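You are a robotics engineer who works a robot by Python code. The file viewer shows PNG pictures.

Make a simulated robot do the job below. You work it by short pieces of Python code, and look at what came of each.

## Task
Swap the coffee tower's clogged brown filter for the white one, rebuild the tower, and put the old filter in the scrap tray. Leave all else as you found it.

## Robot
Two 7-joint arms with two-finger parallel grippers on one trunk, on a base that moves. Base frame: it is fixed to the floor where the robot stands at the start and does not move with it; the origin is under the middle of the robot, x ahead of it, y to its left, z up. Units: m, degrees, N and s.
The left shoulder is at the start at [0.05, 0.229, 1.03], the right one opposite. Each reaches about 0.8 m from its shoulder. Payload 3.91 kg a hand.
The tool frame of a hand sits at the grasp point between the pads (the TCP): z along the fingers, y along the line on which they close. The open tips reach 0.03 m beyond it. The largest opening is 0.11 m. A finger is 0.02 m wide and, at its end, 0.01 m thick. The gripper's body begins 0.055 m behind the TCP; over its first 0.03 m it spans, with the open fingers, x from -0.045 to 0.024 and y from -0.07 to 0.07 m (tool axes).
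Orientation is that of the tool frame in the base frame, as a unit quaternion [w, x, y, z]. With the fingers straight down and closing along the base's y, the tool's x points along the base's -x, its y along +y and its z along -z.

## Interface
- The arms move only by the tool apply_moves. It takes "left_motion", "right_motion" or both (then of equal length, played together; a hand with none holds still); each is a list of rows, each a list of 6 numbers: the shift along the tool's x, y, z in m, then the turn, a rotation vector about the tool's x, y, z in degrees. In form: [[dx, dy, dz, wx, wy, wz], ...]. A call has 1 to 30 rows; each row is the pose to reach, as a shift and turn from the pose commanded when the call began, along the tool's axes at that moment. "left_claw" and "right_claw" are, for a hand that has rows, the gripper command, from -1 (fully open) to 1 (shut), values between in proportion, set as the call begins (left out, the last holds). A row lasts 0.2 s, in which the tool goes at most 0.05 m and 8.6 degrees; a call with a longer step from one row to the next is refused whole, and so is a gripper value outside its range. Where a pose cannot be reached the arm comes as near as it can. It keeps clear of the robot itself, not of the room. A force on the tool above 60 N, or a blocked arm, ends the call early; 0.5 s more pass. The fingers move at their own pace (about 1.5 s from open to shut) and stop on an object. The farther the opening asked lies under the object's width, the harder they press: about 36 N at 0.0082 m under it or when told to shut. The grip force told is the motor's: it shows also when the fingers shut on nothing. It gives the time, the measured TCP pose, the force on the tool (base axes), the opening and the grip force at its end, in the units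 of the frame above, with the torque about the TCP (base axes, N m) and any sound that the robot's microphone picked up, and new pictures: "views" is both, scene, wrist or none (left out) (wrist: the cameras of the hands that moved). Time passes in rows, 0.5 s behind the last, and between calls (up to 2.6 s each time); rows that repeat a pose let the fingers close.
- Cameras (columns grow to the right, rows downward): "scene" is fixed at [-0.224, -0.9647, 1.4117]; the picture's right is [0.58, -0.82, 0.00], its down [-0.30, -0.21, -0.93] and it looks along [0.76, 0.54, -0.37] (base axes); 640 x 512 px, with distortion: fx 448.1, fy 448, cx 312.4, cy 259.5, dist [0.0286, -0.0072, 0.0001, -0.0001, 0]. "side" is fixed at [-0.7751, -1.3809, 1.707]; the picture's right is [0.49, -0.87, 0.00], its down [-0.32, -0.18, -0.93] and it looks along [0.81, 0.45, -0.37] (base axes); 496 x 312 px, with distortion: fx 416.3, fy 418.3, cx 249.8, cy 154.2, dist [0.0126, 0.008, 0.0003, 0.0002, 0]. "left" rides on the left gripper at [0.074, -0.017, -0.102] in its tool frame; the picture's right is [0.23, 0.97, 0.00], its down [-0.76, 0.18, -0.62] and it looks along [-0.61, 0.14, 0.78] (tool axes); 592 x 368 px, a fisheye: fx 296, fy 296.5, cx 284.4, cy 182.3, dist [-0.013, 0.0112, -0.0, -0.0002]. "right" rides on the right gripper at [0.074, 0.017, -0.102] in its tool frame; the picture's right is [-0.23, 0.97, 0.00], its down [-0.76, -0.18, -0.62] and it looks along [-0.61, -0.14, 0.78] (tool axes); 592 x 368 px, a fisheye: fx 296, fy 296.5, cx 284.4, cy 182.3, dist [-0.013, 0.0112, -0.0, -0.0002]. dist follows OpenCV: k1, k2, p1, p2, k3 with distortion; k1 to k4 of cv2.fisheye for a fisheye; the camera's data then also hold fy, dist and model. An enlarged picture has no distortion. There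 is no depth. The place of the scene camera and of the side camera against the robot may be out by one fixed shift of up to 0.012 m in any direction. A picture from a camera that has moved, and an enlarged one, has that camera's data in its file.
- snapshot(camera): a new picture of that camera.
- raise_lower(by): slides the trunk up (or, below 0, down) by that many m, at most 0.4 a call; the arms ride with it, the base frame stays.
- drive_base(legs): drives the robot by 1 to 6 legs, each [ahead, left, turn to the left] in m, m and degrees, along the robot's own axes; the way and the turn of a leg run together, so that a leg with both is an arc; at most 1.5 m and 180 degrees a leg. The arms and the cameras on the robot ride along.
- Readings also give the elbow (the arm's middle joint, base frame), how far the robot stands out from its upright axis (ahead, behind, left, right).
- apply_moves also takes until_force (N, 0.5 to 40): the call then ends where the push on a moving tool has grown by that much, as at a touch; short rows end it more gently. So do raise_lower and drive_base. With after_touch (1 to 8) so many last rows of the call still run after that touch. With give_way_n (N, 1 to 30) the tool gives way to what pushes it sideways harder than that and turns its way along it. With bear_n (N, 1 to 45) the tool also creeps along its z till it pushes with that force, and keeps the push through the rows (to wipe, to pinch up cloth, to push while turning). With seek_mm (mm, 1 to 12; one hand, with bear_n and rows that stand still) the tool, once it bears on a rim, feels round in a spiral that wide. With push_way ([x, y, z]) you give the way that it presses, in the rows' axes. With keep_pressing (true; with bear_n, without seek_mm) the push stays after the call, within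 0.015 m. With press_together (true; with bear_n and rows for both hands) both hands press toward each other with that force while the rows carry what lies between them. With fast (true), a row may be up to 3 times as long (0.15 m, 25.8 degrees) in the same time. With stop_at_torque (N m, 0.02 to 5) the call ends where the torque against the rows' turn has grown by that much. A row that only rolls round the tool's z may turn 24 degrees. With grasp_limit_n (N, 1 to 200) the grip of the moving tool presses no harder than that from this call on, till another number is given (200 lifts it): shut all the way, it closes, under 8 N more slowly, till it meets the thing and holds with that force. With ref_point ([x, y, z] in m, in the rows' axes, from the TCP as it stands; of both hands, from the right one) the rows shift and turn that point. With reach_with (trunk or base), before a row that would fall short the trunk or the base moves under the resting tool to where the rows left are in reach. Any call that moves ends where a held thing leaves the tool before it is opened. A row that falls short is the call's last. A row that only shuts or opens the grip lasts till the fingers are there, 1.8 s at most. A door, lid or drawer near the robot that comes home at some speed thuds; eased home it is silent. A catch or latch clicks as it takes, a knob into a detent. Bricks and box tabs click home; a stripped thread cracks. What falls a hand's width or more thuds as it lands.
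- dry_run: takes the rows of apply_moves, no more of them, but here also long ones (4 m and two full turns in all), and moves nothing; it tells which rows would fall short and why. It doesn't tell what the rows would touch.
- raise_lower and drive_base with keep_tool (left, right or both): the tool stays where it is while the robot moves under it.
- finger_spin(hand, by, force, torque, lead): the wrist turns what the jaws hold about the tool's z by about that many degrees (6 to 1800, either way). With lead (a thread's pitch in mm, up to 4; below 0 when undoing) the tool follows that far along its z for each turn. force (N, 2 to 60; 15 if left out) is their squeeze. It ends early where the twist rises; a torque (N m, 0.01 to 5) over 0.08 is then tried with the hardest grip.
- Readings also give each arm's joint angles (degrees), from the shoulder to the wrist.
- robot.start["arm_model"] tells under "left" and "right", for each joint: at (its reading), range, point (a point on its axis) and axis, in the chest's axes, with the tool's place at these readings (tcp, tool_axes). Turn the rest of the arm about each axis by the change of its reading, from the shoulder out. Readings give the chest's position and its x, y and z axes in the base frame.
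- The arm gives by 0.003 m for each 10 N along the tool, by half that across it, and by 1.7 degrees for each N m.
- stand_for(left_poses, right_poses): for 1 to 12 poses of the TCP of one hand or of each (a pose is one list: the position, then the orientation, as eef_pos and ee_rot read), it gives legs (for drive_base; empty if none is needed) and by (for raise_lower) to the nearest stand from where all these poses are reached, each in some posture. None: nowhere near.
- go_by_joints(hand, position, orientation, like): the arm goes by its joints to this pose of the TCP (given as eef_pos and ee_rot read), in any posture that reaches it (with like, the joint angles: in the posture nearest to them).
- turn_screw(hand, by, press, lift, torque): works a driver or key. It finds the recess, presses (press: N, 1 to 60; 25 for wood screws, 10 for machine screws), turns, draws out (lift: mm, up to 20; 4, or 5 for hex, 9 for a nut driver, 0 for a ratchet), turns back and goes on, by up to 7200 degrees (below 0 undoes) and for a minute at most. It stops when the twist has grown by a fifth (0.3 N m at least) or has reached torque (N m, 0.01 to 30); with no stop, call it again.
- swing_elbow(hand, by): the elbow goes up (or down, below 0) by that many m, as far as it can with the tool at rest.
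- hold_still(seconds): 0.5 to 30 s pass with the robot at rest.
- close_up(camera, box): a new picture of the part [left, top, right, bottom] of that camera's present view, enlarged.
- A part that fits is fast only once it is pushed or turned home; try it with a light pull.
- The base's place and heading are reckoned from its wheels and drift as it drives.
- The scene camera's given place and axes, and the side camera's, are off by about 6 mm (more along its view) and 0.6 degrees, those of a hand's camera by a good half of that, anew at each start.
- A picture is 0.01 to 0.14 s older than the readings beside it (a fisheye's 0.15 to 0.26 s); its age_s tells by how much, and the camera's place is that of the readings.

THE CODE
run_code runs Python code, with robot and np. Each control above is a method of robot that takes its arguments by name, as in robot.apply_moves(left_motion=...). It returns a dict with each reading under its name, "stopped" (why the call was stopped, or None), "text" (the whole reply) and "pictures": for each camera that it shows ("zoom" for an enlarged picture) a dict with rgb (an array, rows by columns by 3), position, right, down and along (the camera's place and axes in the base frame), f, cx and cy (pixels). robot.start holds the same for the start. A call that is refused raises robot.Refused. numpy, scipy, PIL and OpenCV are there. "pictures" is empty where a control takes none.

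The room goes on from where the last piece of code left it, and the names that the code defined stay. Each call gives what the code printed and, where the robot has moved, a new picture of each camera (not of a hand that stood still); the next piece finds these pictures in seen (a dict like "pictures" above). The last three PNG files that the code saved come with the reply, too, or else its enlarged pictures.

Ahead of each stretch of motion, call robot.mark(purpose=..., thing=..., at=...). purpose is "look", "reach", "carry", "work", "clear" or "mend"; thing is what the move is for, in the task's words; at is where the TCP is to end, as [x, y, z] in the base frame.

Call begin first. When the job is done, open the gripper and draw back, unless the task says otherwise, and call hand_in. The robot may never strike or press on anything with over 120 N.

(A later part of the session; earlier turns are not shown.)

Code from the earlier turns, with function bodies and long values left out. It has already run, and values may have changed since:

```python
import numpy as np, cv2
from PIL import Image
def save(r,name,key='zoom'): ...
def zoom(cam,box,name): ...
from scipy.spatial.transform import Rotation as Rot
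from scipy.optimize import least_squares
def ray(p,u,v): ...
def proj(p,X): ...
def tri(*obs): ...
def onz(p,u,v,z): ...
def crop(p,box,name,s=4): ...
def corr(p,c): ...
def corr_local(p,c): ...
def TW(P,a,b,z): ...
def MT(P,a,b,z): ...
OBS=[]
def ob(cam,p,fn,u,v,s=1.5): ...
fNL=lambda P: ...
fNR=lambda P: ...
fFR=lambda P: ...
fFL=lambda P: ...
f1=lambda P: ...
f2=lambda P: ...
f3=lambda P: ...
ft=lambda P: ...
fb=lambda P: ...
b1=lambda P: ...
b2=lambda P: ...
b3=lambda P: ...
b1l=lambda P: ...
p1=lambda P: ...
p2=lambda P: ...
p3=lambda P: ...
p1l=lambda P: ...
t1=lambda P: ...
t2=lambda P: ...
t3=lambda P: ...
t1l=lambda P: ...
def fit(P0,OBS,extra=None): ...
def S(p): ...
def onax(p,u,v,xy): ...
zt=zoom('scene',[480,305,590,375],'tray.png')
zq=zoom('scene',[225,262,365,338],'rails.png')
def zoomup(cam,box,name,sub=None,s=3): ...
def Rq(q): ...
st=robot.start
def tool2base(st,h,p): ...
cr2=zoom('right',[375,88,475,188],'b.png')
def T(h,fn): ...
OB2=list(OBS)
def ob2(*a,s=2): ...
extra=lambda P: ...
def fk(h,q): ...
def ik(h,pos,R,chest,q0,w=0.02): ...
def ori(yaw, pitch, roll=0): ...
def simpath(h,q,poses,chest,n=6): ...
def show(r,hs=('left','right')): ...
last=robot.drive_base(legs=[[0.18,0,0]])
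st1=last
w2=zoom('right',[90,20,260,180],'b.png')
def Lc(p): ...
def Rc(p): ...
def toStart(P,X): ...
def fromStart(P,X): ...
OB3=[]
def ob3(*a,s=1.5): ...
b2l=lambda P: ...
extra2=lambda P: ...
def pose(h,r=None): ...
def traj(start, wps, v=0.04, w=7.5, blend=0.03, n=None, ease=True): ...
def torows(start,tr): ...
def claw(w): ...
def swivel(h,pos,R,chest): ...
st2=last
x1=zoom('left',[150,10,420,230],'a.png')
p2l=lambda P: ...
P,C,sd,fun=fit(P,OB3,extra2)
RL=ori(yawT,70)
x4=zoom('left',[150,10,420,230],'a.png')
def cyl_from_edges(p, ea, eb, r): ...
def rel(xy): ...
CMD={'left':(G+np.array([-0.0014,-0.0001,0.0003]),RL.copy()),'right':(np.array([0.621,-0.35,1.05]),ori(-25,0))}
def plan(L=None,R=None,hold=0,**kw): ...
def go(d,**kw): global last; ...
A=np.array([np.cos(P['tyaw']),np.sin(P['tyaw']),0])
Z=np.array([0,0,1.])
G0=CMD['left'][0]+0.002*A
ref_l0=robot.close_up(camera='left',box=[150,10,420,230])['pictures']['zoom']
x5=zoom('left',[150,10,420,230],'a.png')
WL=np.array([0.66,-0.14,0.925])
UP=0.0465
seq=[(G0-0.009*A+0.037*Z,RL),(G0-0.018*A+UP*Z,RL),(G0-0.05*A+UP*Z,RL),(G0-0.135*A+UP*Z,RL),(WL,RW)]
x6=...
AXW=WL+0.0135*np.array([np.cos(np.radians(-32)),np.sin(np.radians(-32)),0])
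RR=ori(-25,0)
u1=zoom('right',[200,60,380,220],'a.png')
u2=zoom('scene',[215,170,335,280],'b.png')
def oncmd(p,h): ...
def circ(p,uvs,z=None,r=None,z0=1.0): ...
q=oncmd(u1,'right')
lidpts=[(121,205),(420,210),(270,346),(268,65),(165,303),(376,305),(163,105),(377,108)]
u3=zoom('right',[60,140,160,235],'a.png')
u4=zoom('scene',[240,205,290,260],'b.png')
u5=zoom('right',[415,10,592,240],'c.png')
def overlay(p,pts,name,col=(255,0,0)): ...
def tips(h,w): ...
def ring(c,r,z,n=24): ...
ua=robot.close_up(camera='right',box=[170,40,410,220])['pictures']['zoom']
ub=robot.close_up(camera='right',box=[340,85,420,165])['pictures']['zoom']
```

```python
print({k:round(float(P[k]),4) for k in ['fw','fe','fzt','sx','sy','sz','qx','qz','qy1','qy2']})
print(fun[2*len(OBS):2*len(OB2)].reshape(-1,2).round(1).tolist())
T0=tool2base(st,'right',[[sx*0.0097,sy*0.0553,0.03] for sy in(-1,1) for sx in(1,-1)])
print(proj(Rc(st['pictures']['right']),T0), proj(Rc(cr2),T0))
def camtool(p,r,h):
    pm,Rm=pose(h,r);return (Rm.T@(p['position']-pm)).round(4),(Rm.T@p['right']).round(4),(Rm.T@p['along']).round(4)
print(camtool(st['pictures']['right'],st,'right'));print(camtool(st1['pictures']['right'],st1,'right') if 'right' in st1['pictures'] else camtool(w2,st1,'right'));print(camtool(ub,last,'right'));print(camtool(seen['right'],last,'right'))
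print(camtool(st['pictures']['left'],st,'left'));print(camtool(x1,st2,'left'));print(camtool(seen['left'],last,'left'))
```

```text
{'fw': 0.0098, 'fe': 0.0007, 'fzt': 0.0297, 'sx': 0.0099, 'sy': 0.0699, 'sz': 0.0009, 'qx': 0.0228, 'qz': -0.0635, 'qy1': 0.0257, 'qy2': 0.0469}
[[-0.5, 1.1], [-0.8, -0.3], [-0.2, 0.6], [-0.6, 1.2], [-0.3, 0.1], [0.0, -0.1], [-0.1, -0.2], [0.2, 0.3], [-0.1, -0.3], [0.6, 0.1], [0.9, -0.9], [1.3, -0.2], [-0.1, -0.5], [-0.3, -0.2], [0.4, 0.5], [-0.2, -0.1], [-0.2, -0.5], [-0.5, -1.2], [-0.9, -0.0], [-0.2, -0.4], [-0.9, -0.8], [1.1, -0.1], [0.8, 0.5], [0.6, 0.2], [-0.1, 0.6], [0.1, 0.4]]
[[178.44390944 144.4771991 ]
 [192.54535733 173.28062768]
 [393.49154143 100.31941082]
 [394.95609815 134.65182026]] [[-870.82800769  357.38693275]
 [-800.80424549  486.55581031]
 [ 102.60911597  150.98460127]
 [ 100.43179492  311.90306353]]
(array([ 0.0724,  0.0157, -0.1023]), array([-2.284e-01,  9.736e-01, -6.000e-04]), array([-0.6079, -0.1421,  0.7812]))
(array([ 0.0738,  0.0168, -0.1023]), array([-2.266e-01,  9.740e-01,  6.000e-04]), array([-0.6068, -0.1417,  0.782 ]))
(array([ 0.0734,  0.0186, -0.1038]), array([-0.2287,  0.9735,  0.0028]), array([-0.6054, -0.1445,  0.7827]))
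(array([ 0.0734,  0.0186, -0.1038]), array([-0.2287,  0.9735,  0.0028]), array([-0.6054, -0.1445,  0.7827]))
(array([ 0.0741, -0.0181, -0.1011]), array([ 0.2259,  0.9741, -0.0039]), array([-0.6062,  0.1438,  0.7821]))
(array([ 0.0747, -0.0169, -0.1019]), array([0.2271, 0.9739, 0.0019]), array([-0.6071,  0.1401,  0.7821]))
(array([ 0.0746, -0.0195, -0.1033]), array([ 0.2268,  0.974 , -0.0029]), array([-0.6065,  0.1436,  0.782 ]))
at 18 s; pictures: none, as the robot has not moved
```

```python
def orth(M):
    U,_,V=np.linalg.svd(M);return U@V
MOUNT={}
for h,sg in(('right',1),('left',-1)):
    r_=np.array([-sg*0.2282,0.9736,0]);al=np.array([-0.6078,-sg*0.1424,0.7812]);dn=np.cross(al,r_)
    MOUNT[h]=(np.array([0.074,sg*0.017,-0.102]),orth(np.stack([r_,dn,al],1)))
def toolof(p,h):
    M=orth(np.stack([p['right'],p['down'],p['along']],1));R=M@MOUNT[h][1].T
    return p['position']-R@MOUNT[h][0],R
def cmp(p,h,pc,Rc_):
    pt,Rt=toolof(p,h);return ((pt-pc)*1000).round(1),np.degrees(Rot.from_matrix(Rt@Rc_.T).as_rotvec()).round(2)
print('x4',cmp(x4,'left',G0-0.002*A,RL));print('l0',cmp(ref_l0,'left',G0,RL));print('x5',cmp(x5,'left',G0+0.03*Z,RL));print('x6',cmp(x6,'left',G0-0.05*A+UP*Z,RL));print('WL',cmp(seen['left'],'left',*CMD['left']))
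print('R',cmp(ub,'right',*CMD['right']))
lnow=robot.close_up(camera='left',box=[150,0,420,220])['pictures']['zoom'];print('WL now',cmp(lnow,'left',*CMD['left']))
# refit with finger features placed through the pictures' own poses
ST={h:toolof(st['pictures'][h],h) for h in('left','right')}
def tool2base(st_,h,p): return ST[h][0]+np.array(p)@ST[h][1].T
print(ST['left'][0],ST['right'][0])
def TT(p,h,fn):
    pt,Rt=toolof(p,h);return lambda P:pt+Rt@np.array(fn(P))
ob3('right',ub,TT(ub,'right',lambda P:[P['fw'],0.04+P['fe'],P['fzt']]),176,186,s=2)
ob3('right',u1,TT(u1,'right',lambda P:[P['fw'],-0.04-P['fe'],P['fzt']]),24,304,s=1)
ob3('right',u1,TT(u1,'right',lambda P:[-P['fw'],-0.04-P['fe'],P['fzt']]),68,398,s=1)
ob3('left',x4,TT(x4,'left',lambda P:[P['fw'],-0.035-P['fe'],P['fzt']]),177,295,s=1)
ob3('left',x4,TT(x4,'left',lambda P:[P['fw'],0.035+P['fe'],P['fzt']]),428,351,s=1)
ob3('left',x4,TT(x4,'left',lambda P:[-P['fw'],0.035+P['fe'],P['fzt']]),405,405,s=1)
ob3('scene',u2,TT(u1,'right',lambda P:[0,-0.05,P['fzt']]),298,275,s=1.5)
ob3('scene',u2,TT(u1,'right',lambda P:[0,0.04,P['fzt']]),237,238,s=1.5)
ob3('right',u3,ft,173,436);ob3('right',u3,fb,362,221)
ob3('right',u5,b1,213,398);ob3('right',u5,b2,404,313);ob3('right',u5,p1,345,459,s=2)
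P.update(kx=0.67,ky=-0.147,kz=1.007)
fk_=lambda P:[P['kx'],P['ky'],P['kz']]
ob3('right',u1,fk_,267,245,s=1);ob3('scene',u4,fk_,309,256,s=1.5)
P,C,sd,fun=fit(P,OB3,extra2)
print({k:(round(float(P[k]),4),round(float(sd[k]),4)) for k in ['zt','zm','tx','ty','tyaw','zp','fx','fy','fz','kx','ky','kz','fw','fe','fzt']})
for c in C: print(c,C[c][:3].round(4),np.degrees(C[c][3:]).round(2))
print(fun[2*len(OBS):2*len(OB3)].reshape(-1,2).round(1).tolist())
print('lid by r',circ(Rc(u1),lidpts,r=0.0291),'tool',toolof(u1,'right')[0])
```

```text
x4 (array([ 0. , -2.3, -0.4]), array([ 0.1 ,  0.14, -0.13]))
l0 (array([-1.7, -2.2, -0.9]), array([ 0.09,  0.16, -0.02]))
x5 (array([-2.2, -1.6, -0.9]), array([0.11, 0.35, 0.01]))
x6 (array([-0.6, -2.1, -1.2]), array([0.18, 0.29, 0.09]))
WL (array([-3.2, -1.8, -0.3]), array([ 0.29,  0.25, -0.17]))
R (array([0.3, 1.3, 0.8]), array([0.16, 0.05, 0.26]))
WL now (array([-3.2, -1.8, -0.3]), array([ 0.29,  0.25, -0.17]))
[0.30836082 0.17123038 1.22316001] [ 0.38980794 -0.14805628  1.22689849]
{'zt': (0.7642, 0.001), 'zm': (0.7681, 0.0011), 'tx': (0.9051, 0.0008), 'ty': (0.0898, 0.0003), 'tyaw': (-0.191, 0.003), 'zp': (0.9933, 0.0004), 'fx': (0.642, 0.0006), 'fy': (-0.5105, 0.001), 'fz': (0.9008, 0.0008), 'kx': (0.6705, 0.0003), 'ky': (-0.1479, 0.0003), 'kz': (1.0075, 0.0007), 'fw': (0.0099, 0.0001), 'fe': (0.0013, 0.0002), 'fzt': (0.0302, 0.0007)}
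scene [-0.0006  0.0094  0.0027] [ 0.1  -0.46  0.12]
side [0.0055 0.0008 0.0006] [-0.17 -0.09 -0.07]
right [ 0.0007 -0.0008  0.0046] [ 0.18 -0.34 -0.19]
left [-0.0011  0.0019 -0.003 ] [ 0.1  -0.17 -0.07]
[[-0.0, -0.1], [-0.4, -1.5], [0.2, -0.0], [-0.2, 0.2], [0.1, 0.2], [0.2, -0.2], [-0.2, 0.3], [0.5, 0.5], [0.2, -0.3], [0.4, 0.3], [0.2, -0.2], [0.4, 0.8], [-0.0, -0.1], [0.0, 0.3], [0.7, 1.1], [-0.1, 0.2], [0.2, 0.1], [-0.2, -1.1], [-0.4, 0.2], [0.1, -0.5], [-0.5, -0.7], [0.4, -0.2], [0.1, 0.2], [0.4, -0.4], [0.1, -0.1], [0.0, 0.1], [1.1, 0.1], [0.2, -0.4], [0.1, -0.0], [0.8, -0.3], [0.0, -0.0], [-0.4, 1.2], [-0.8, -0.7], [-0.7, 0.1], [-0.1, 0.2], [-0.4, 0.7], [0.4, 0.9], [-0.1, 0.2], [-0.1, 0.3], [1.1, 0.4], [-0.7, -0.7], [0.4, -0.7], [-4.6, 0.1], [1.0, 1.6], [0.2, 0.2], [-0.6, 0.1], [-0.3, 0.3], [0.3, 1.1], [-0.8, -0.8], [-1.7, -0.6], [0.8, 0.1], [1.1, -1.0], [0.1, -0.2], [0.5, -0.9], [2.6, 1.0], [-0.7, 0.1], [0.6, 6.2], [-0.0, 0.1], [-0.1, 0.1]]
lid by r (array([ 0.6708, -0.1475,  0.9964]), 0.0002) tool [ 0.67171353 -0.14582899  1.06082616]
at 18 s; pictures: 096_zoom.png
```

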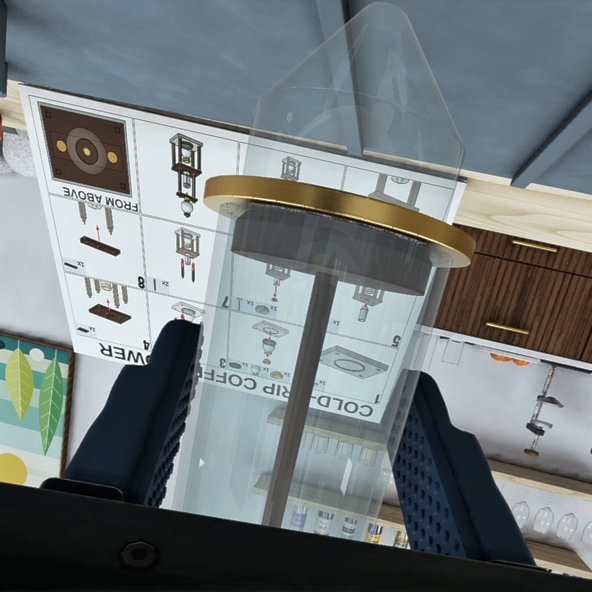

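```python
def relto(p,h,X):
    # world point seen in picture p -> the same point in the commanded frame of hand h
    pt,Rt=toolof(p,h);return CMD[h][0]+CMD[h][1]@(Rt.T@(np.array(X)-pt))
LID=relto(u1,'right',[0.6708,-0.1475,0.9964]);print(LID)
GL=LID+0.020*Z
robot.mark(purpose='reach',thing="chamber's lid",at=[float(x) for x in GL])
go(plan(R=[(GL,RR)],v=0.02),right_claw=claw(0.074))
v1=zoom('right',[190,70,400,235],'a.png')
v2=zoom('scene',[240,205,290,260],'b.png')
```

```text
[ 0.67057797 -0.14899647  0.99557792]
t 19.5 stopped None base [0.1779, 0.0014, 0.3] chest [0.178, -0.0008, 1.0303]
right [0.67, -0.1484, 1.0177] [0.0, 0.219, 0.976, 0.001] F [0.2, -0.6, -0.4] T [0.01, -0.02, 0.04] w 0.0742 g 0.0 q [130.5, 27.0, -118.7, 83.1, -54.0, 87.7, -108.4] elb [0.4491, -0.3561, 1.2078]
  meas-cmd mm [-0.6  0.6  2.1] deg [ 0.11 -0.02 -0.29]
at 20 s; pictures: scene, right, side, a.png, b.png
```

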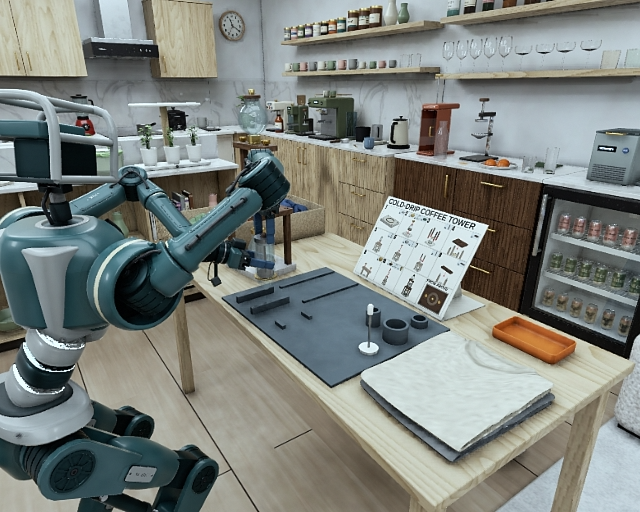

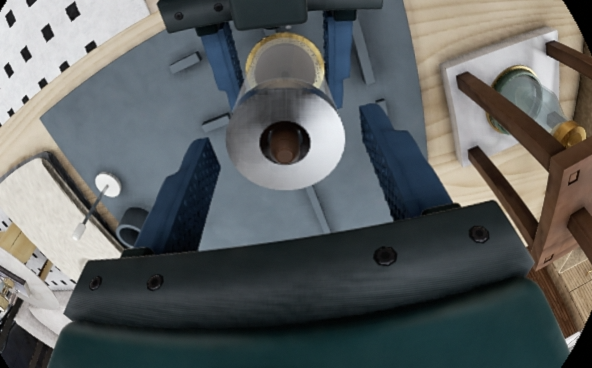

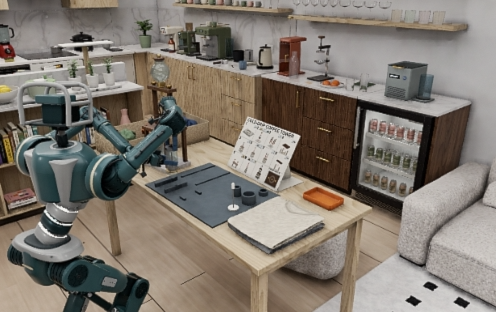

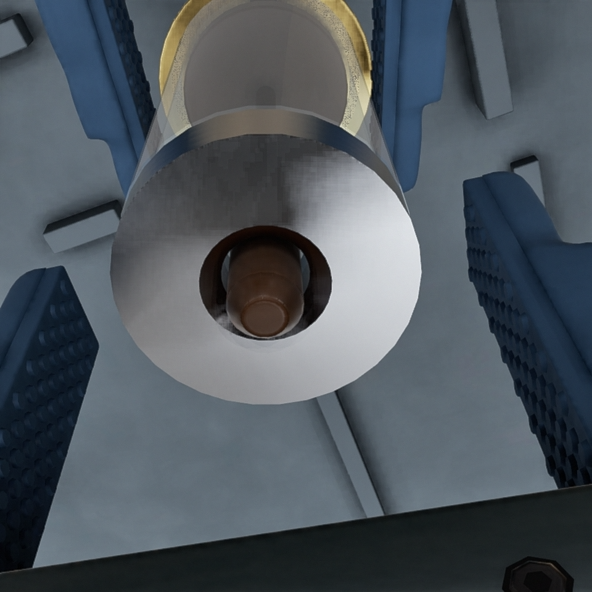

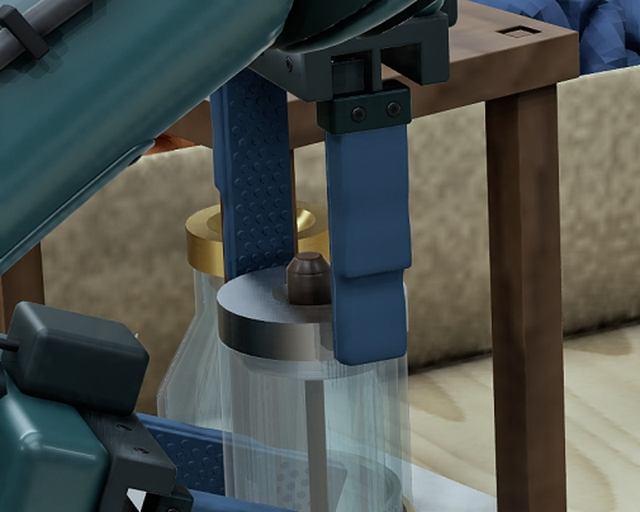

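```python
def intool(p,h,X):
    pt,Rt=toolof(p,h);return (Rt.T@(np.array(X)-pt)*1000).round(1)
lp=[(111,262),(421,262),(268,404),(265,134),(160,364),(377,362),(380,175)]
c,e=circ(Rc(v1),lp,r=0.0291);print(c,e,'lid top in tool',intool(v1,'right',c))
print('knob',tri((Rc(v1),264,318),(S(v2),309,256)),intool(v1,'right',tri((Rc(v1),264,318),(S(v2),309,256))[0]))
pt,Rt=toolof(v1,'right')
print('near tip pred',proj(S(v2),[pt+Rt@[0.01,-0.047,0.03],pt+Rt@[-0.01,-0.047,0.03]]).round(1))
```

```text
[ 0.6699 -0.1474  0.9911] 0.0003 lid top in tool [-0.7 -0.1 25.8]
knob (array([ 0.6691, -0.1472,  1.0066]), [0.0017, 0.0017]) [ 0.1 -0.2 10.3]
near tip pred [[338.6 371.9]
 [400.6 360.7]]
at 20 s; pictures: none, as the robot has not moved
```

```python
GL=CMD['right'][0]-0.0015*Z
go(plan(R=[(GL,RR)],hold=4),right_claw=1,grasp_limit_n=18)
print('left F',last['left_ft_force'])
v3=robot.close_up(camera='right',box=[190,70,400,235])['pictures']['zoom']
if 0.054<last['right_gripper_width']<0.061:
    robot.mark(purpose='carry',thing="chamber's lid",at=[0.66,-0.33,0.808])
    go(plan(R=[(GL+0.04*Z,RR)],v=0.008,ease=False),until_force=7)
    print('left F',last['left_ft_force'])
    v4=zoom('right',[190,70,400,235],'a.png')
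    v5=zoom('scene',[240,205,290,260],'b.png')
```

```text
t 20.6 stopped None base [0.1779, 0.0014, 0.3] chest [0.1779, -0.0007, 1.0303]
right [0.67, -0.1486, 1.0152] [0.001, 0.218, 0.976, 0.001] F [-0.4, -1.1, 0.2] T [-0.01, 0.01, -0.03] w 0.0574 g 11.3 q [130.3, 27.1, -118.7, 83.4, -54.1, 87.5, -108.5] elb [0.45, -0.3553, 1.2049]
  meas-cmd mm [-0.6  0.4  1.1] deg [ 0.09 -0.14 -0.18]
left F [0.5, 1.0, -3.6]
t 22.6 stopped None base [0.1779, 0.0014, 0.3] chest [0.1779, -0.0007, 1.0303]
right [0.6691, -0.1481, 1.0549] [0.001, 0.218, 0.976, 0.001] F [-0.1, -0.2, -0.9] T [0.0, 0.02, 0.0] w 0.0569 g 17.5 q [132.3, 25.9, -116.5, 78.6, -52.5, 93.0, -110.0] elb [0.4451, -0.3488, 1.2184]
  meas-cmd mm [-1.5  0.9  0.8] deg [ 0.09 -0.14 -0.18]
left F [-0.2, -0.2, -2.4]
at 23 s; pictures: scene, right, side, a.png, b.png
```

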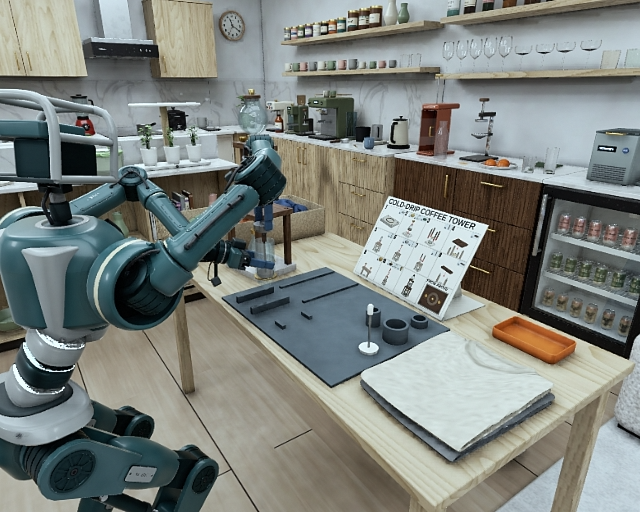

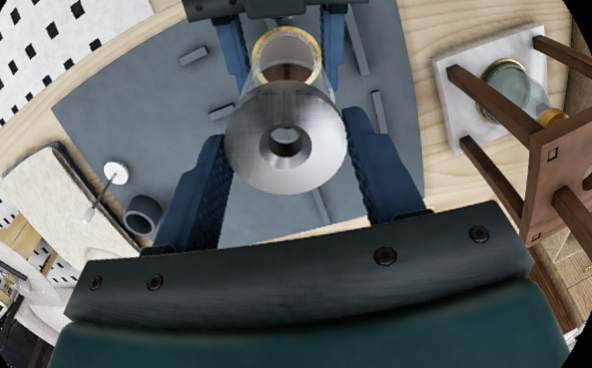

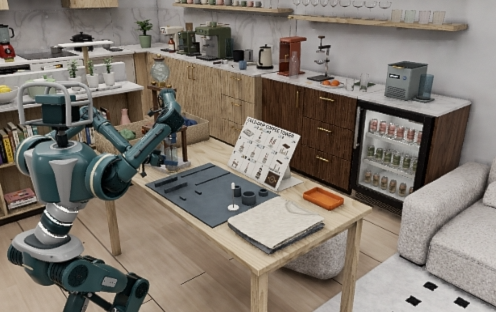

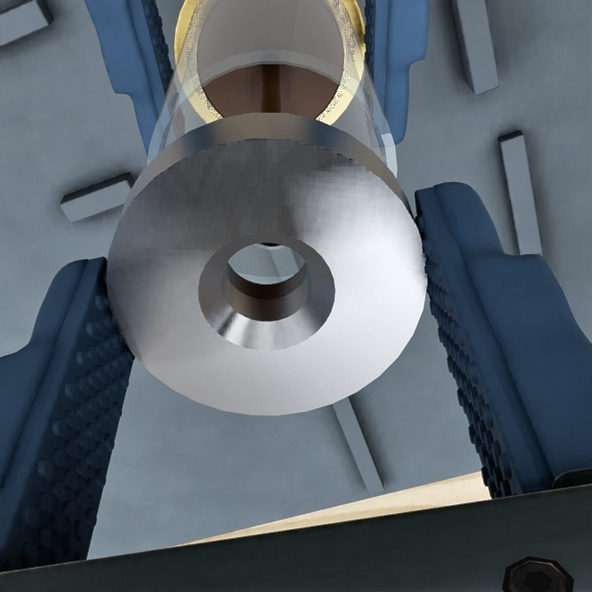

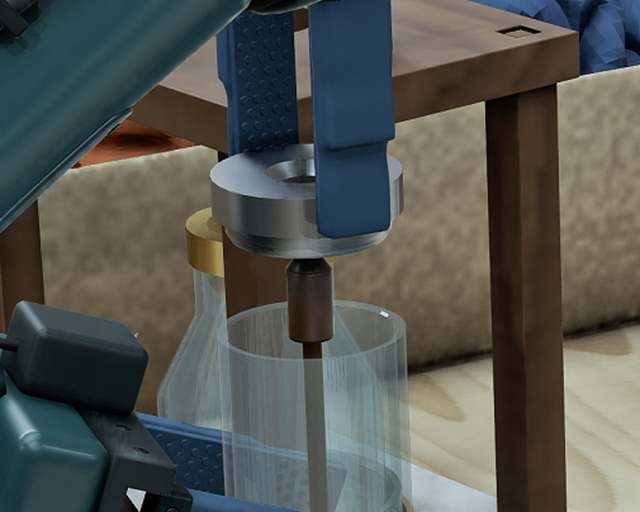

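```python
for n,uv in dict(s1a=(227,350),s1b=(277,371),s2a=(348,308),s2b=(398,328),t2a=(116,289),t2b=(294,240),l2a=(351,259),l2b=(610,179)).items(): print(n,onz(S(zq),*uv,0.779 if n[0]=='s' else (0.79 if n[0]=='t' else 0.775)))
print([onax(S(v5),u,v,(0.669,-0.147)) for u,v in[(211,178),(212,212),(224,232),(232,240),(388,226),(288,270),(289,337),(333,337),(219,332),(226,332),(406,328),(398,328)]])
TR=[onz(S(zt),u,v,0.7642+0.027) for u,v in [(80,178),(205,115),(562,266),(432,346)]];print(TR,np.mean(TR,0))
def q4(R):
    x,y,z,w=Rot.from_matrix(R).as_quat();return [w,x,y,z]
for pit in (0,45,65):
    r=robot.stand_for(right_poses=[[0.92,-0.833,0.90]+q4(ori(-20,pit))]);print(pit,r['text'])
print(last['stands out'])
sc=S(seen['scene'])
for n,u,v in [('table NL',156,243),('table NR',432,513),('table FR',634,364),('table edge',300,392),('cloth',361,377),('cloth',452,460),('cloth',553,390),('cloth',448,332)]: print(n,onz(sc,u,v,0.7642))
sd_=corr_local(seen['side'],C['side'])
for n,u,v in [('table NR',258,272),('table FR',372,209)]: print(n,onz(sd_,u,v,0.7642))
zz=zoom('side',[0,100,400,312],'c.png')
```

```text
s1a [ 0.6096 -0.2288  0.779 ]
s1b [ 0.6075 -0.27    0.779 ]
s2a [ 0.6957 -0.2568  0.779 ]
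s2b [ 0.6928 -0.2983  0.779 ]
t2a [ 0.6142 -0.1327  0.79  ]
t2b [ 0.735  -0.1819  0.79  ]
l2a [ 0.7582 -0.212   0.775 ]
l2b [ 0.9704 -0.2891  0.775 ]
[(-0.0265, 1.0335), (-0.0267, 1.0228), (-0.0235, 1.0163), (-0.0212, 1.0137), (0.0259, 1.0162), (-0.0049, 1.0035), (-0.0056, 0.982), (0.0078, 0.9814), (-0.0266, 0.9845), (-0.0245, 0.9844), (0.0301, 0.9833), (0.0277, 0.9834)]
[array([ 0.907 , -0.74  ,  0.7912]), array([ 1.0015, -0.7716,  0.7912]), array([ 0.9493, -0.9279,  0.7912]), array([ 0.8512, -0.8938,  0.7912])] [ 0.92725  -0.833325  0.7912  ]
0 legs: [[0.3, -1.125, 0.0], [0.0, 0.0, 60.0]]
by: 0.0
45 legs: [[0.075, -0.375, 0.0], [0.0, 0.0, 15.0]]
by: 0.0
65 legs: [[0.15, -0.225, 0.0]]
by: 0.0
[0.54, 0.295, 0.295, 0.422]
table NL [0.8505 0.6368 0.7642]
table NR [ 0.3039 -0.8129  0.7642]
table FR [ 0.97   -1.0498  0.7642]
table edge [ 0.4181 -0.4635  0.7642]
cloth [ 0.5431 -0.5461  0.7642]
cloth [ 0.4267 -0.8016  0.7642]
cloth [ 0.7497 -0.9124  0.7642]
cloth [ 0.8555 -0.6382  0.7642]
table NR [ 0.3091 -0.8153  0.7642]
table FR [ 0.9623 -1.0564  0.7642]
at 23 s; pictures: scene, side, c.png
```

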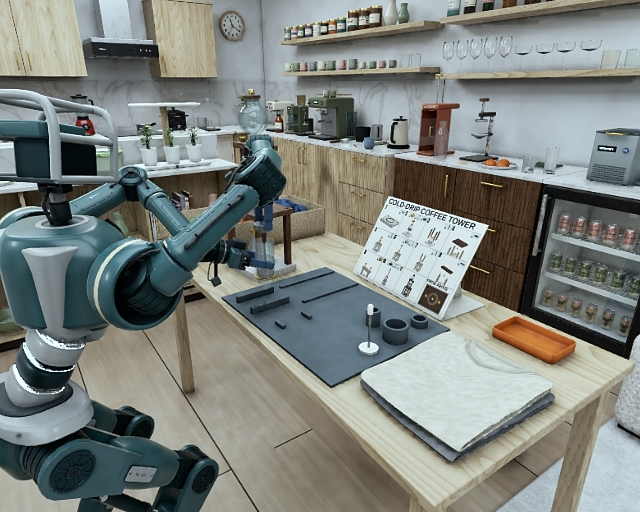

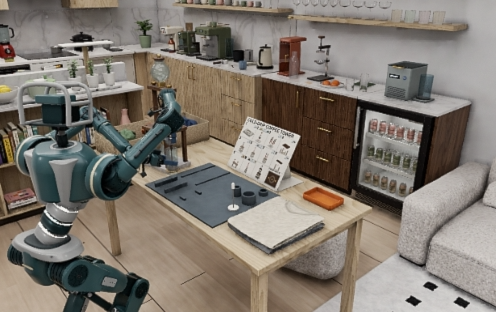

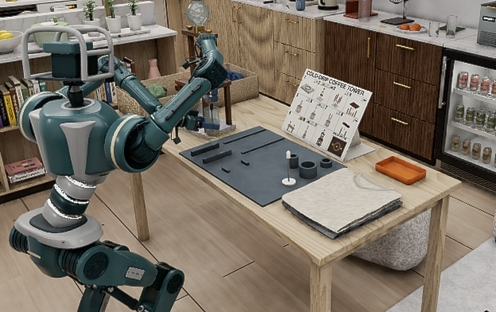

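```python
LP=np.array([0.585,-0.36,0.8095])
robot.mark(purpose='carry',thing="chamber's lid",at=[float(x) for x in LP])
go(plan(R=[([0.655,-0.185,1.066],RR),([0.61,-0.30,1.02],RR),(LP+0.06*Z,RR),(LP+0.007*Z,RR)],v=0.04,blend=0.025))
go(plan(R=[(LP-0.004*Z,RR)],v=0.002,ease=False),until_force=3)
v6=zoom('right',[190,70,400,235],'a.png')
v7=zoom('scene',[270,290,340,360],'b.png')
```

```text
t 25.5 stopped None base [0.1779, 0.0014, 0.3] chest [0.1775, 0.0003, 1.0319]
right [0.5828, -0.3625, 0.8166] [0.001, 0.218, 0.976, -0.001] F [1.0, -0.2, -0.7] T [0.02, 0.01, 0.05] w 0.0569 g 17.7 q [111.7, 72.7, -120.1, 110.7, -87.3, 79.0, -118.8] elb [0.3333, -0.521, 1.0616]
  meas-cmd mm [-2.2 -2.5  0.1] deg [-0.14 -0.09 -0.18]
t 27.3 stopped stopped in row 6 (right hand): the force on the tool changed by as much as was asked; the commanded pose now lies on the row's line, as far along as the tool got base [0.1779, 0.0014, 0.3] chest [0.1775, 0.0003, 1.0318]
right [0.5842, -0.36, 0.8094] [0.001, 0.218, 0.976, 0.0] F [-0.2, -0.2, 0.3] T [0.01, 0.0, 0.01] w 0.0569 g 17.7 q [110.5, 72.1, -120.3, 110.4, -87.9, 77.7, -118.4] elb [0.337, -0.5196, 1.061]
  meas-cmd mm [-0.8  0.   3.9] deg [-0.02 -0.11 -0.18]
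  >> ["stopped in row 6 (right hand): the force on the tool changed by as much as was asked; the commanded pose now lies on the row's line, as far along as the tool got"]
at 27 s; pictures: scene, right, side, a.png, b.png
```

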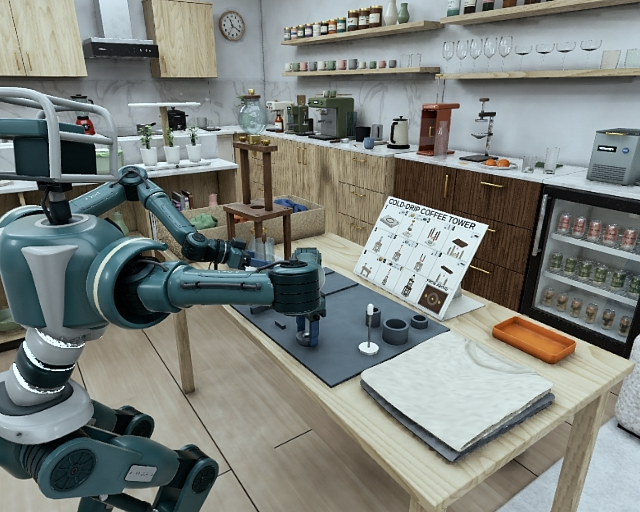

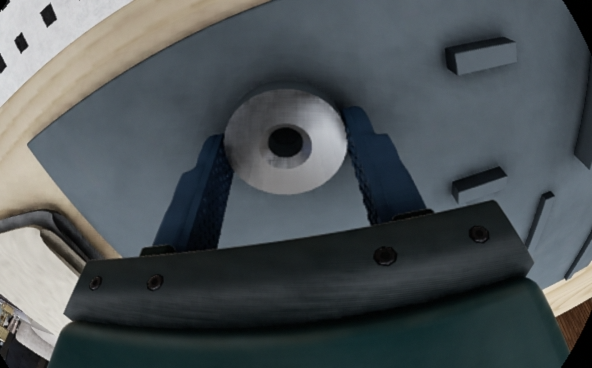

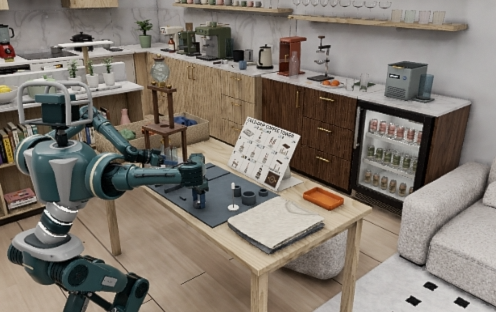

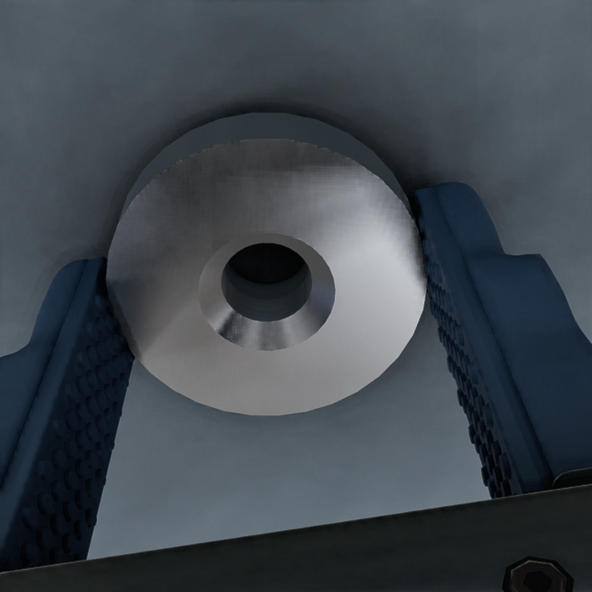

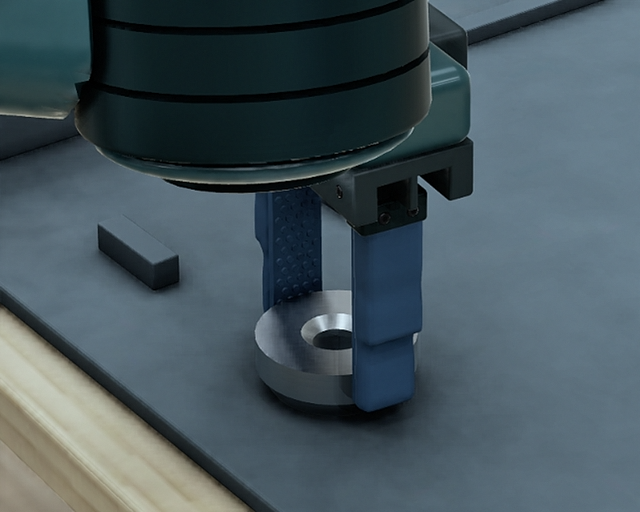

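```python
CMD['right']=(np.array([LP[0],LP[1],0.8094]),RR.copy())
LPc=CMD['right'][0].copy()
def go(d,**kw):
    global last
    last=robot.apply_moves(**d,**kw); hs=[h for h in('left','right') if h+'_motion' in d]; show(last,hs)
    for h in hs:
        p0,R0=CMD[h];rows=np.array([[0]*6]+d[h+'_motion'],float);pm,Rm=pose(h)
        row=rows[-1]
        if last['stopped']:
            cand=np.concatenate([np.linspace(a,b,30) for a,b in zip(rows,rows[1:])])
            row=cand[np.argmin(np.linalg.norm(p0+cand[:,:3]@R0.T-pm,axis=1))]
        CMD[h]=(p0+R0@row[:3],R0@Rot.from_rotvec(np.radians(row[3:])).as_matrix())
        print('  cmd',CMD[h][0].round(4),'meas-cmd mm',((pm-CMD[h][0])*1000).round(1),'deg',np.degrees(Rot.from_matrix(Rm@CMD[h][1].T).as_rotvec()).round(2))
    ex=[l for l in last['text'].split('\n') if not l.startswith(('left','right','time','trunk','robot x','stands','chest','stopped'))]
    if ex: print('  >>',ex)
    return last
robot.mark(purpose='clear',thing="chamber's lid",at=[float(x) for x in LPc+0.04*Z])
go(plan(R=[(LPc,RR)],hold=1),right_claw=claw(0.074))
print(last['right_gripper_width'])
if last['right_gripper_width']>0.066:
    go(plan(R=[(LPc+0.035*Z,RR)],v=0.04,ease=False))
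    GK=np.array([0.6704,-0.149,1.0165])
    robot.mark(purpose='reach',thing="clogged brown filter",at=[float(x) for x in GK])
    go(plan(R=[([0.605,-0.31,1.02],RR),([0.645,-0.21,1.062],RR),(GK+0.04*Z,RR),(GK,RR)],v=0.04,blend=0.02),right_claw=claw(0.036))
    k1=zoom('right',[210,60,370,200],'a.png')
    k2=zoom('scene',[240,205,290,260],'b.png')
```

```text
t 28.3 stopped None base [0.1779, 0.0014, 0.3] chest [0.1775, 0.0003, 1.0318]
right [0.584, -0.3608, 0.8079] [0.001, 0.218, 0.976, 0.0] F [0.8, 0.4, -0.3] T [0.04, 0.01, 0.03] w 0.0741 g 0.1 q [110.5, 72.3, -120.3, 110.7, -88.0, 77.8, -118.3] elb [0.3346, -0.5183, 1.0614]
  cmd [ 0.585  -0.36    0.8094] meas-cmd mm [-1.  -0.8 -1.5] deg [-0.02 -0.11 -0.18]
0.0741
t 29.6 stopped None base [0.1779, 0.0014, 0.3] chest [0.1775, 0.0003, 1.0318]
right [0.5867, -0.3591, 0.8412] [0.001, 0.218, 0.976, 0.0] F [0.2, 0.2, -0.3] T [-0.02, 0.01, 0.01] w 0.0741 g 0.0 q [113.3, 72.3, -117.4, 110.3, -85.2, 82.8, -118.8] elb [0.3343, -0.5186, 1.0675]
  cmd [ 0.585  -0.36    0.8444] meas-cmd mm [ 1.7  0.9 -3.2] deg [-0.02 -0.11 -0.18]
t 33.0 stopped None base [0.1779, 0.0014, 0.3] chest [0.1775, 0.0003, 1.0321]
right [0.6704, -0.1466, 1.016] [0.001, 0.219, 0.976, 0.0] F [-0.1, -0.9, -1.1] T [0.02, -0.01, 0.0] w 0.0355 g 0.0 q [121.3, 30.0, -105.0, 83.4, -63.6, 94.7, -103.8] elb [0.4698, -0.3651, 1.1709]
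  cmd [ 0.6704 -0.149   1.0165] meas-cmd mm [ 0.   2.4 -0.5] deg [-0.02 -0.11 -0.29]
at 33 s; pictures: scene, right, side, a.png, b.png
```

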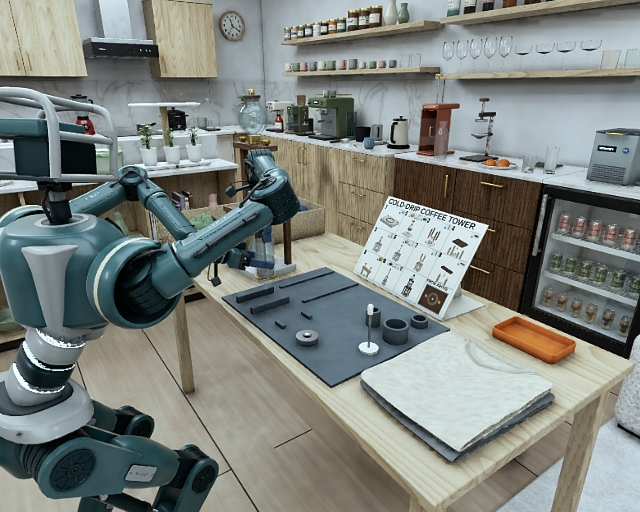

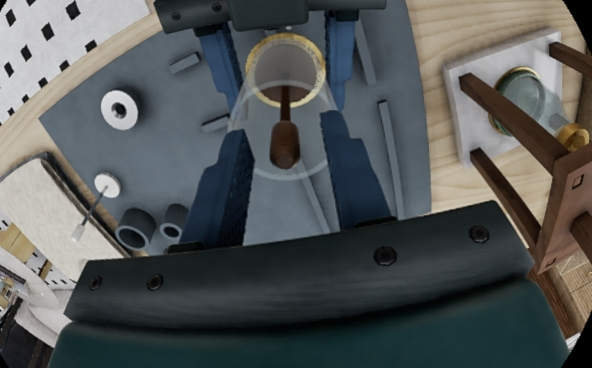

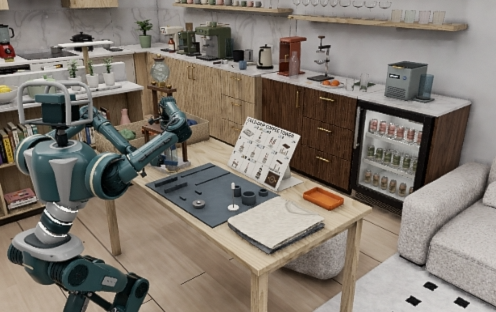

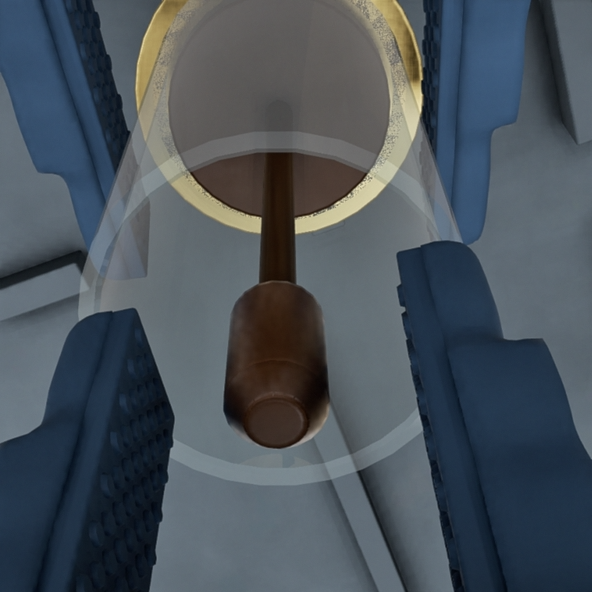

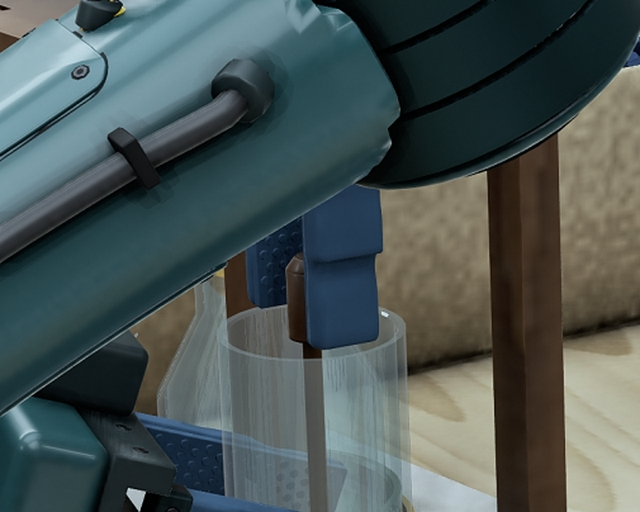

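```python
rimpts=[(79,310),(280,131),(285,485),(168,455),(400,452),(128,198)]
c,e=circ(Rc(k1),rimpts,r=0.0286);print('rim',c,e,intool(k1,'right',c))
pt,Rt=toolof(k1,'right')
kn=onz(Rc(k1),276,423,c[2]+0.0235);print('knob',kn,intool(k1,'right',kn))
print('stem foot',intool(k1,'right',onz(Rc(k1),279,105,c[2]-0.098)))
print(pt-CMD['right'][0])
```

```text
rim [ 0.669  -0.1446  0.9869] 0.0003 [ 1.8  0.7 29.9]
knob [ 0.6687 -0.145   1.0104] [1.9 0.3 6.4]
stem foot [  3.    0.5 127.9]
[-0.00012486  0.00296295  0.00026285]
at 33 s; pictures: none, as the robot has not moved
```

```python
GK=CMD['right'][0]+RR@np.array([0.0005,0.0005,0])
go(plan(R=[(GK,RR)],hold=5),right_claw=1,grasp_limit_n=22)
k3=robot.close_up(camera='right',box=[210,60,370,200])['pictures']['zoom'];Image.fromarray(k3['rgb']).save('c.png')
print('left F',last['left_ft_force'])
if 0.009<last['right_gripper_width']<0.016:
    OP=np.array([0.70,-0.385,0.7681+0.1327+0.009])
    robot.mark(purpose='carry',thing="clogged brown filter",at=[float(x) for x in OP])
    go(plan(R=[(GK+0.125*Z,RR)],v=0.015))
    print('left F',last['left_ft_force'])
    k4=zoom('right',[210,20,370,200],'a.png')
    k5=zoom('scene',[235,185,300,260],'b.png')
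```

```text
t 35.4 stopped None base [0.1779, 0.0014, 0.3] chest [0.1775, 0.0003, 1.0321]
right [0.6713, -0.1479, 1.0156] [0.0, 0.218, 0.976, 0.0] F [0.5, 0.8, -0.8] T [-0.04, -0.01, 0.01] w 0.0131 g 21.0 q [121.3, 30.0, -104.9, 83.5, -63.6, 94.7, -103.7] elb [0.4698, -0.3651, 1.1709]
  cmd [ 0.6702 -0.1483  1.0165] meas-cmd mm [ 1.1  0.4 -0.9] deg [ 0.    0.   -0.18]
left F [-0.2, 0.6, -3.0]
t 37.7 stopped None base [0.1779, 0.0014, 0.3] chest [0.1774, 0.0004, 1.0322]
right [0.6693, -0.1479, 1.1408] [0.0, 0.218, 0.976, -0.001] F [0.3, -0.1, -0.3] T [0.01, 0.01, 0.01] w 0.0131 g 20.1 q [131.4, 22.0, -104.0, 64.0, -56.4, 108.8, -111.9] elb [0.4515, -0.3265, 1.223]
  cmd [ 0.6702 -0.1483  1.1415] meas-cmd mm [-0.9  0.4 -0.7] deg [-0.11  0.02 -0.18]
left F [0.4, -0.9, -1.1]
at 38 s; pictures: scene, right, side, c.png, a.png, b.png
```

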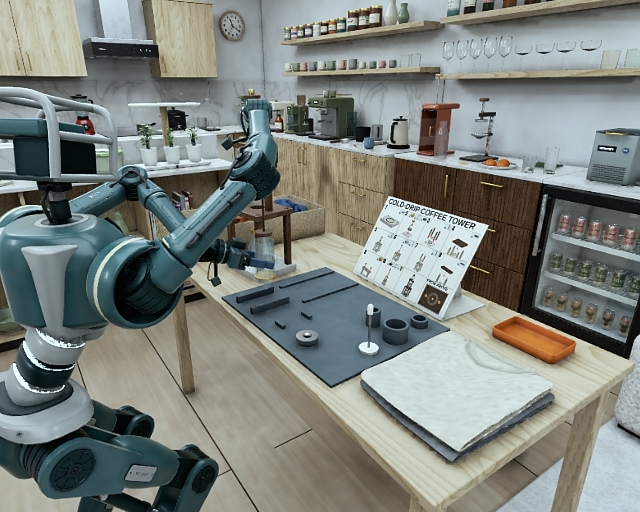

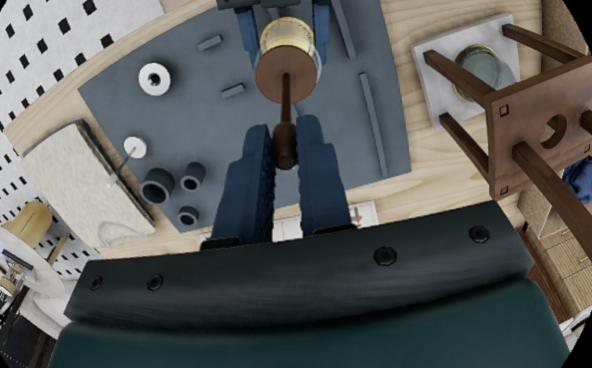

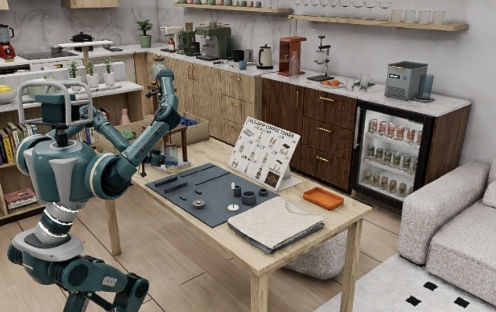

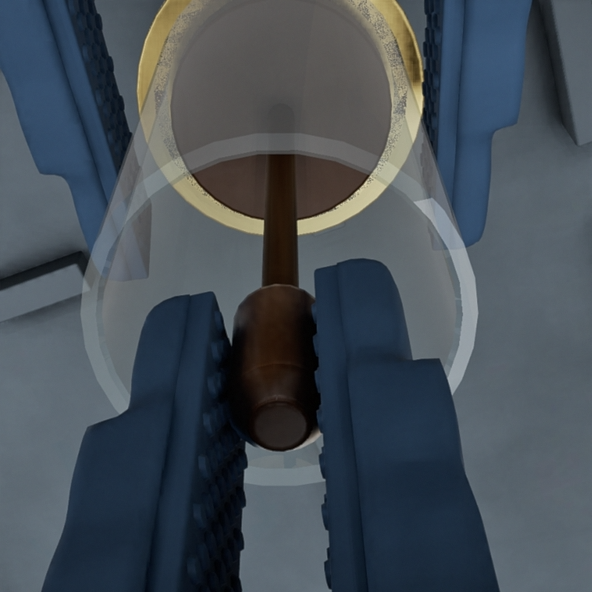

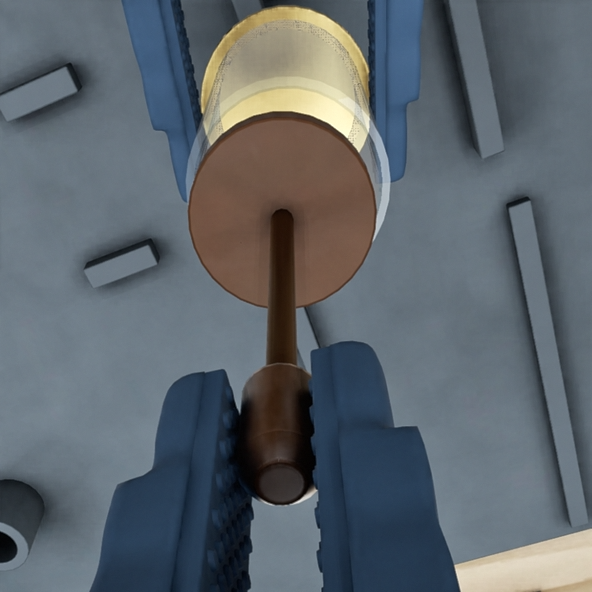

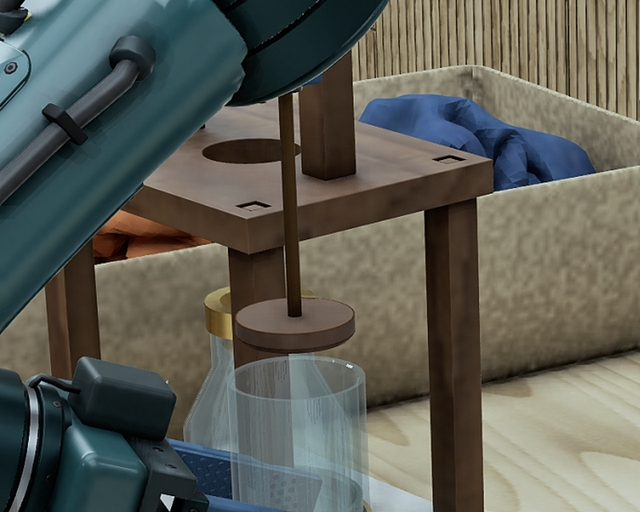

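```python
go(plan(R=[([0.68,-0.235,1.14],RR),(OP+0.06*Z,RR),(OP+0.007*Z,RR)],v=0.04,blend=0.03))
go(plan(R=[(OP-0.004*Z,RR)],v=0.002,ease=False),until_force=2.5)
k6=zoom('right',[210,20,370,200],'a.png')
k7=zoom('scene',[300,265,390,360],'b.png')
k8=zoom('right',[20,40,200,220],'c.png')
```

```text
t 40.4 stopped None base [0.1779, 0.0014, 0.3] chest [0.1789, -0.0015, 1.0311]
right [0.6988, -0.3877, 0.9137] [0.0, 0.218, 0.976, 0.0] F [0.3, 1.1, -0.3] T [0.02, 0.0, -0.01] w 0.0131 g 21.3 q [115.4, 54.1, -116.0, 77.4, -74.8, 88.5, -135.0] elb [0.4106, -0.469, 1.1073]
  cmd [ 0.7    -0.385   0.9168] meas-cmd mm [-1.2 -2.7 -3.1] deg [ 0.    0.   -0.18]
t 42.1 stopped stopped in row 6 (right hand): the force on the tool changed by as much as was asked; the commanded pose now lies on the row's line, as far along as the tool got base [0.1779, 0.0014, 0.3] chest [0.1789, -0.0015, 1.031]
right [0.6995, -0.3861, 0.9067] [0.0, 0.218, 0.976, -0.001] F [0.0, 0.9, 0.5] T [-0.03, 0.02, -0.01] w 0.0131 g 21.0 q [114.5, 54.1, -116.0, 77.7, -75.0, 87.6, -134.8] elb [0.4098, -0.4714, 1.1049]
  cmd [ 0.7    -0.385   0.9067] meas-cmd mm [-0.5 -1.1  0. ] deg [-0.11  0.02 -0.18]
at 42 s; pictures: scene, right, side, a.png, b.png, c.png
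```

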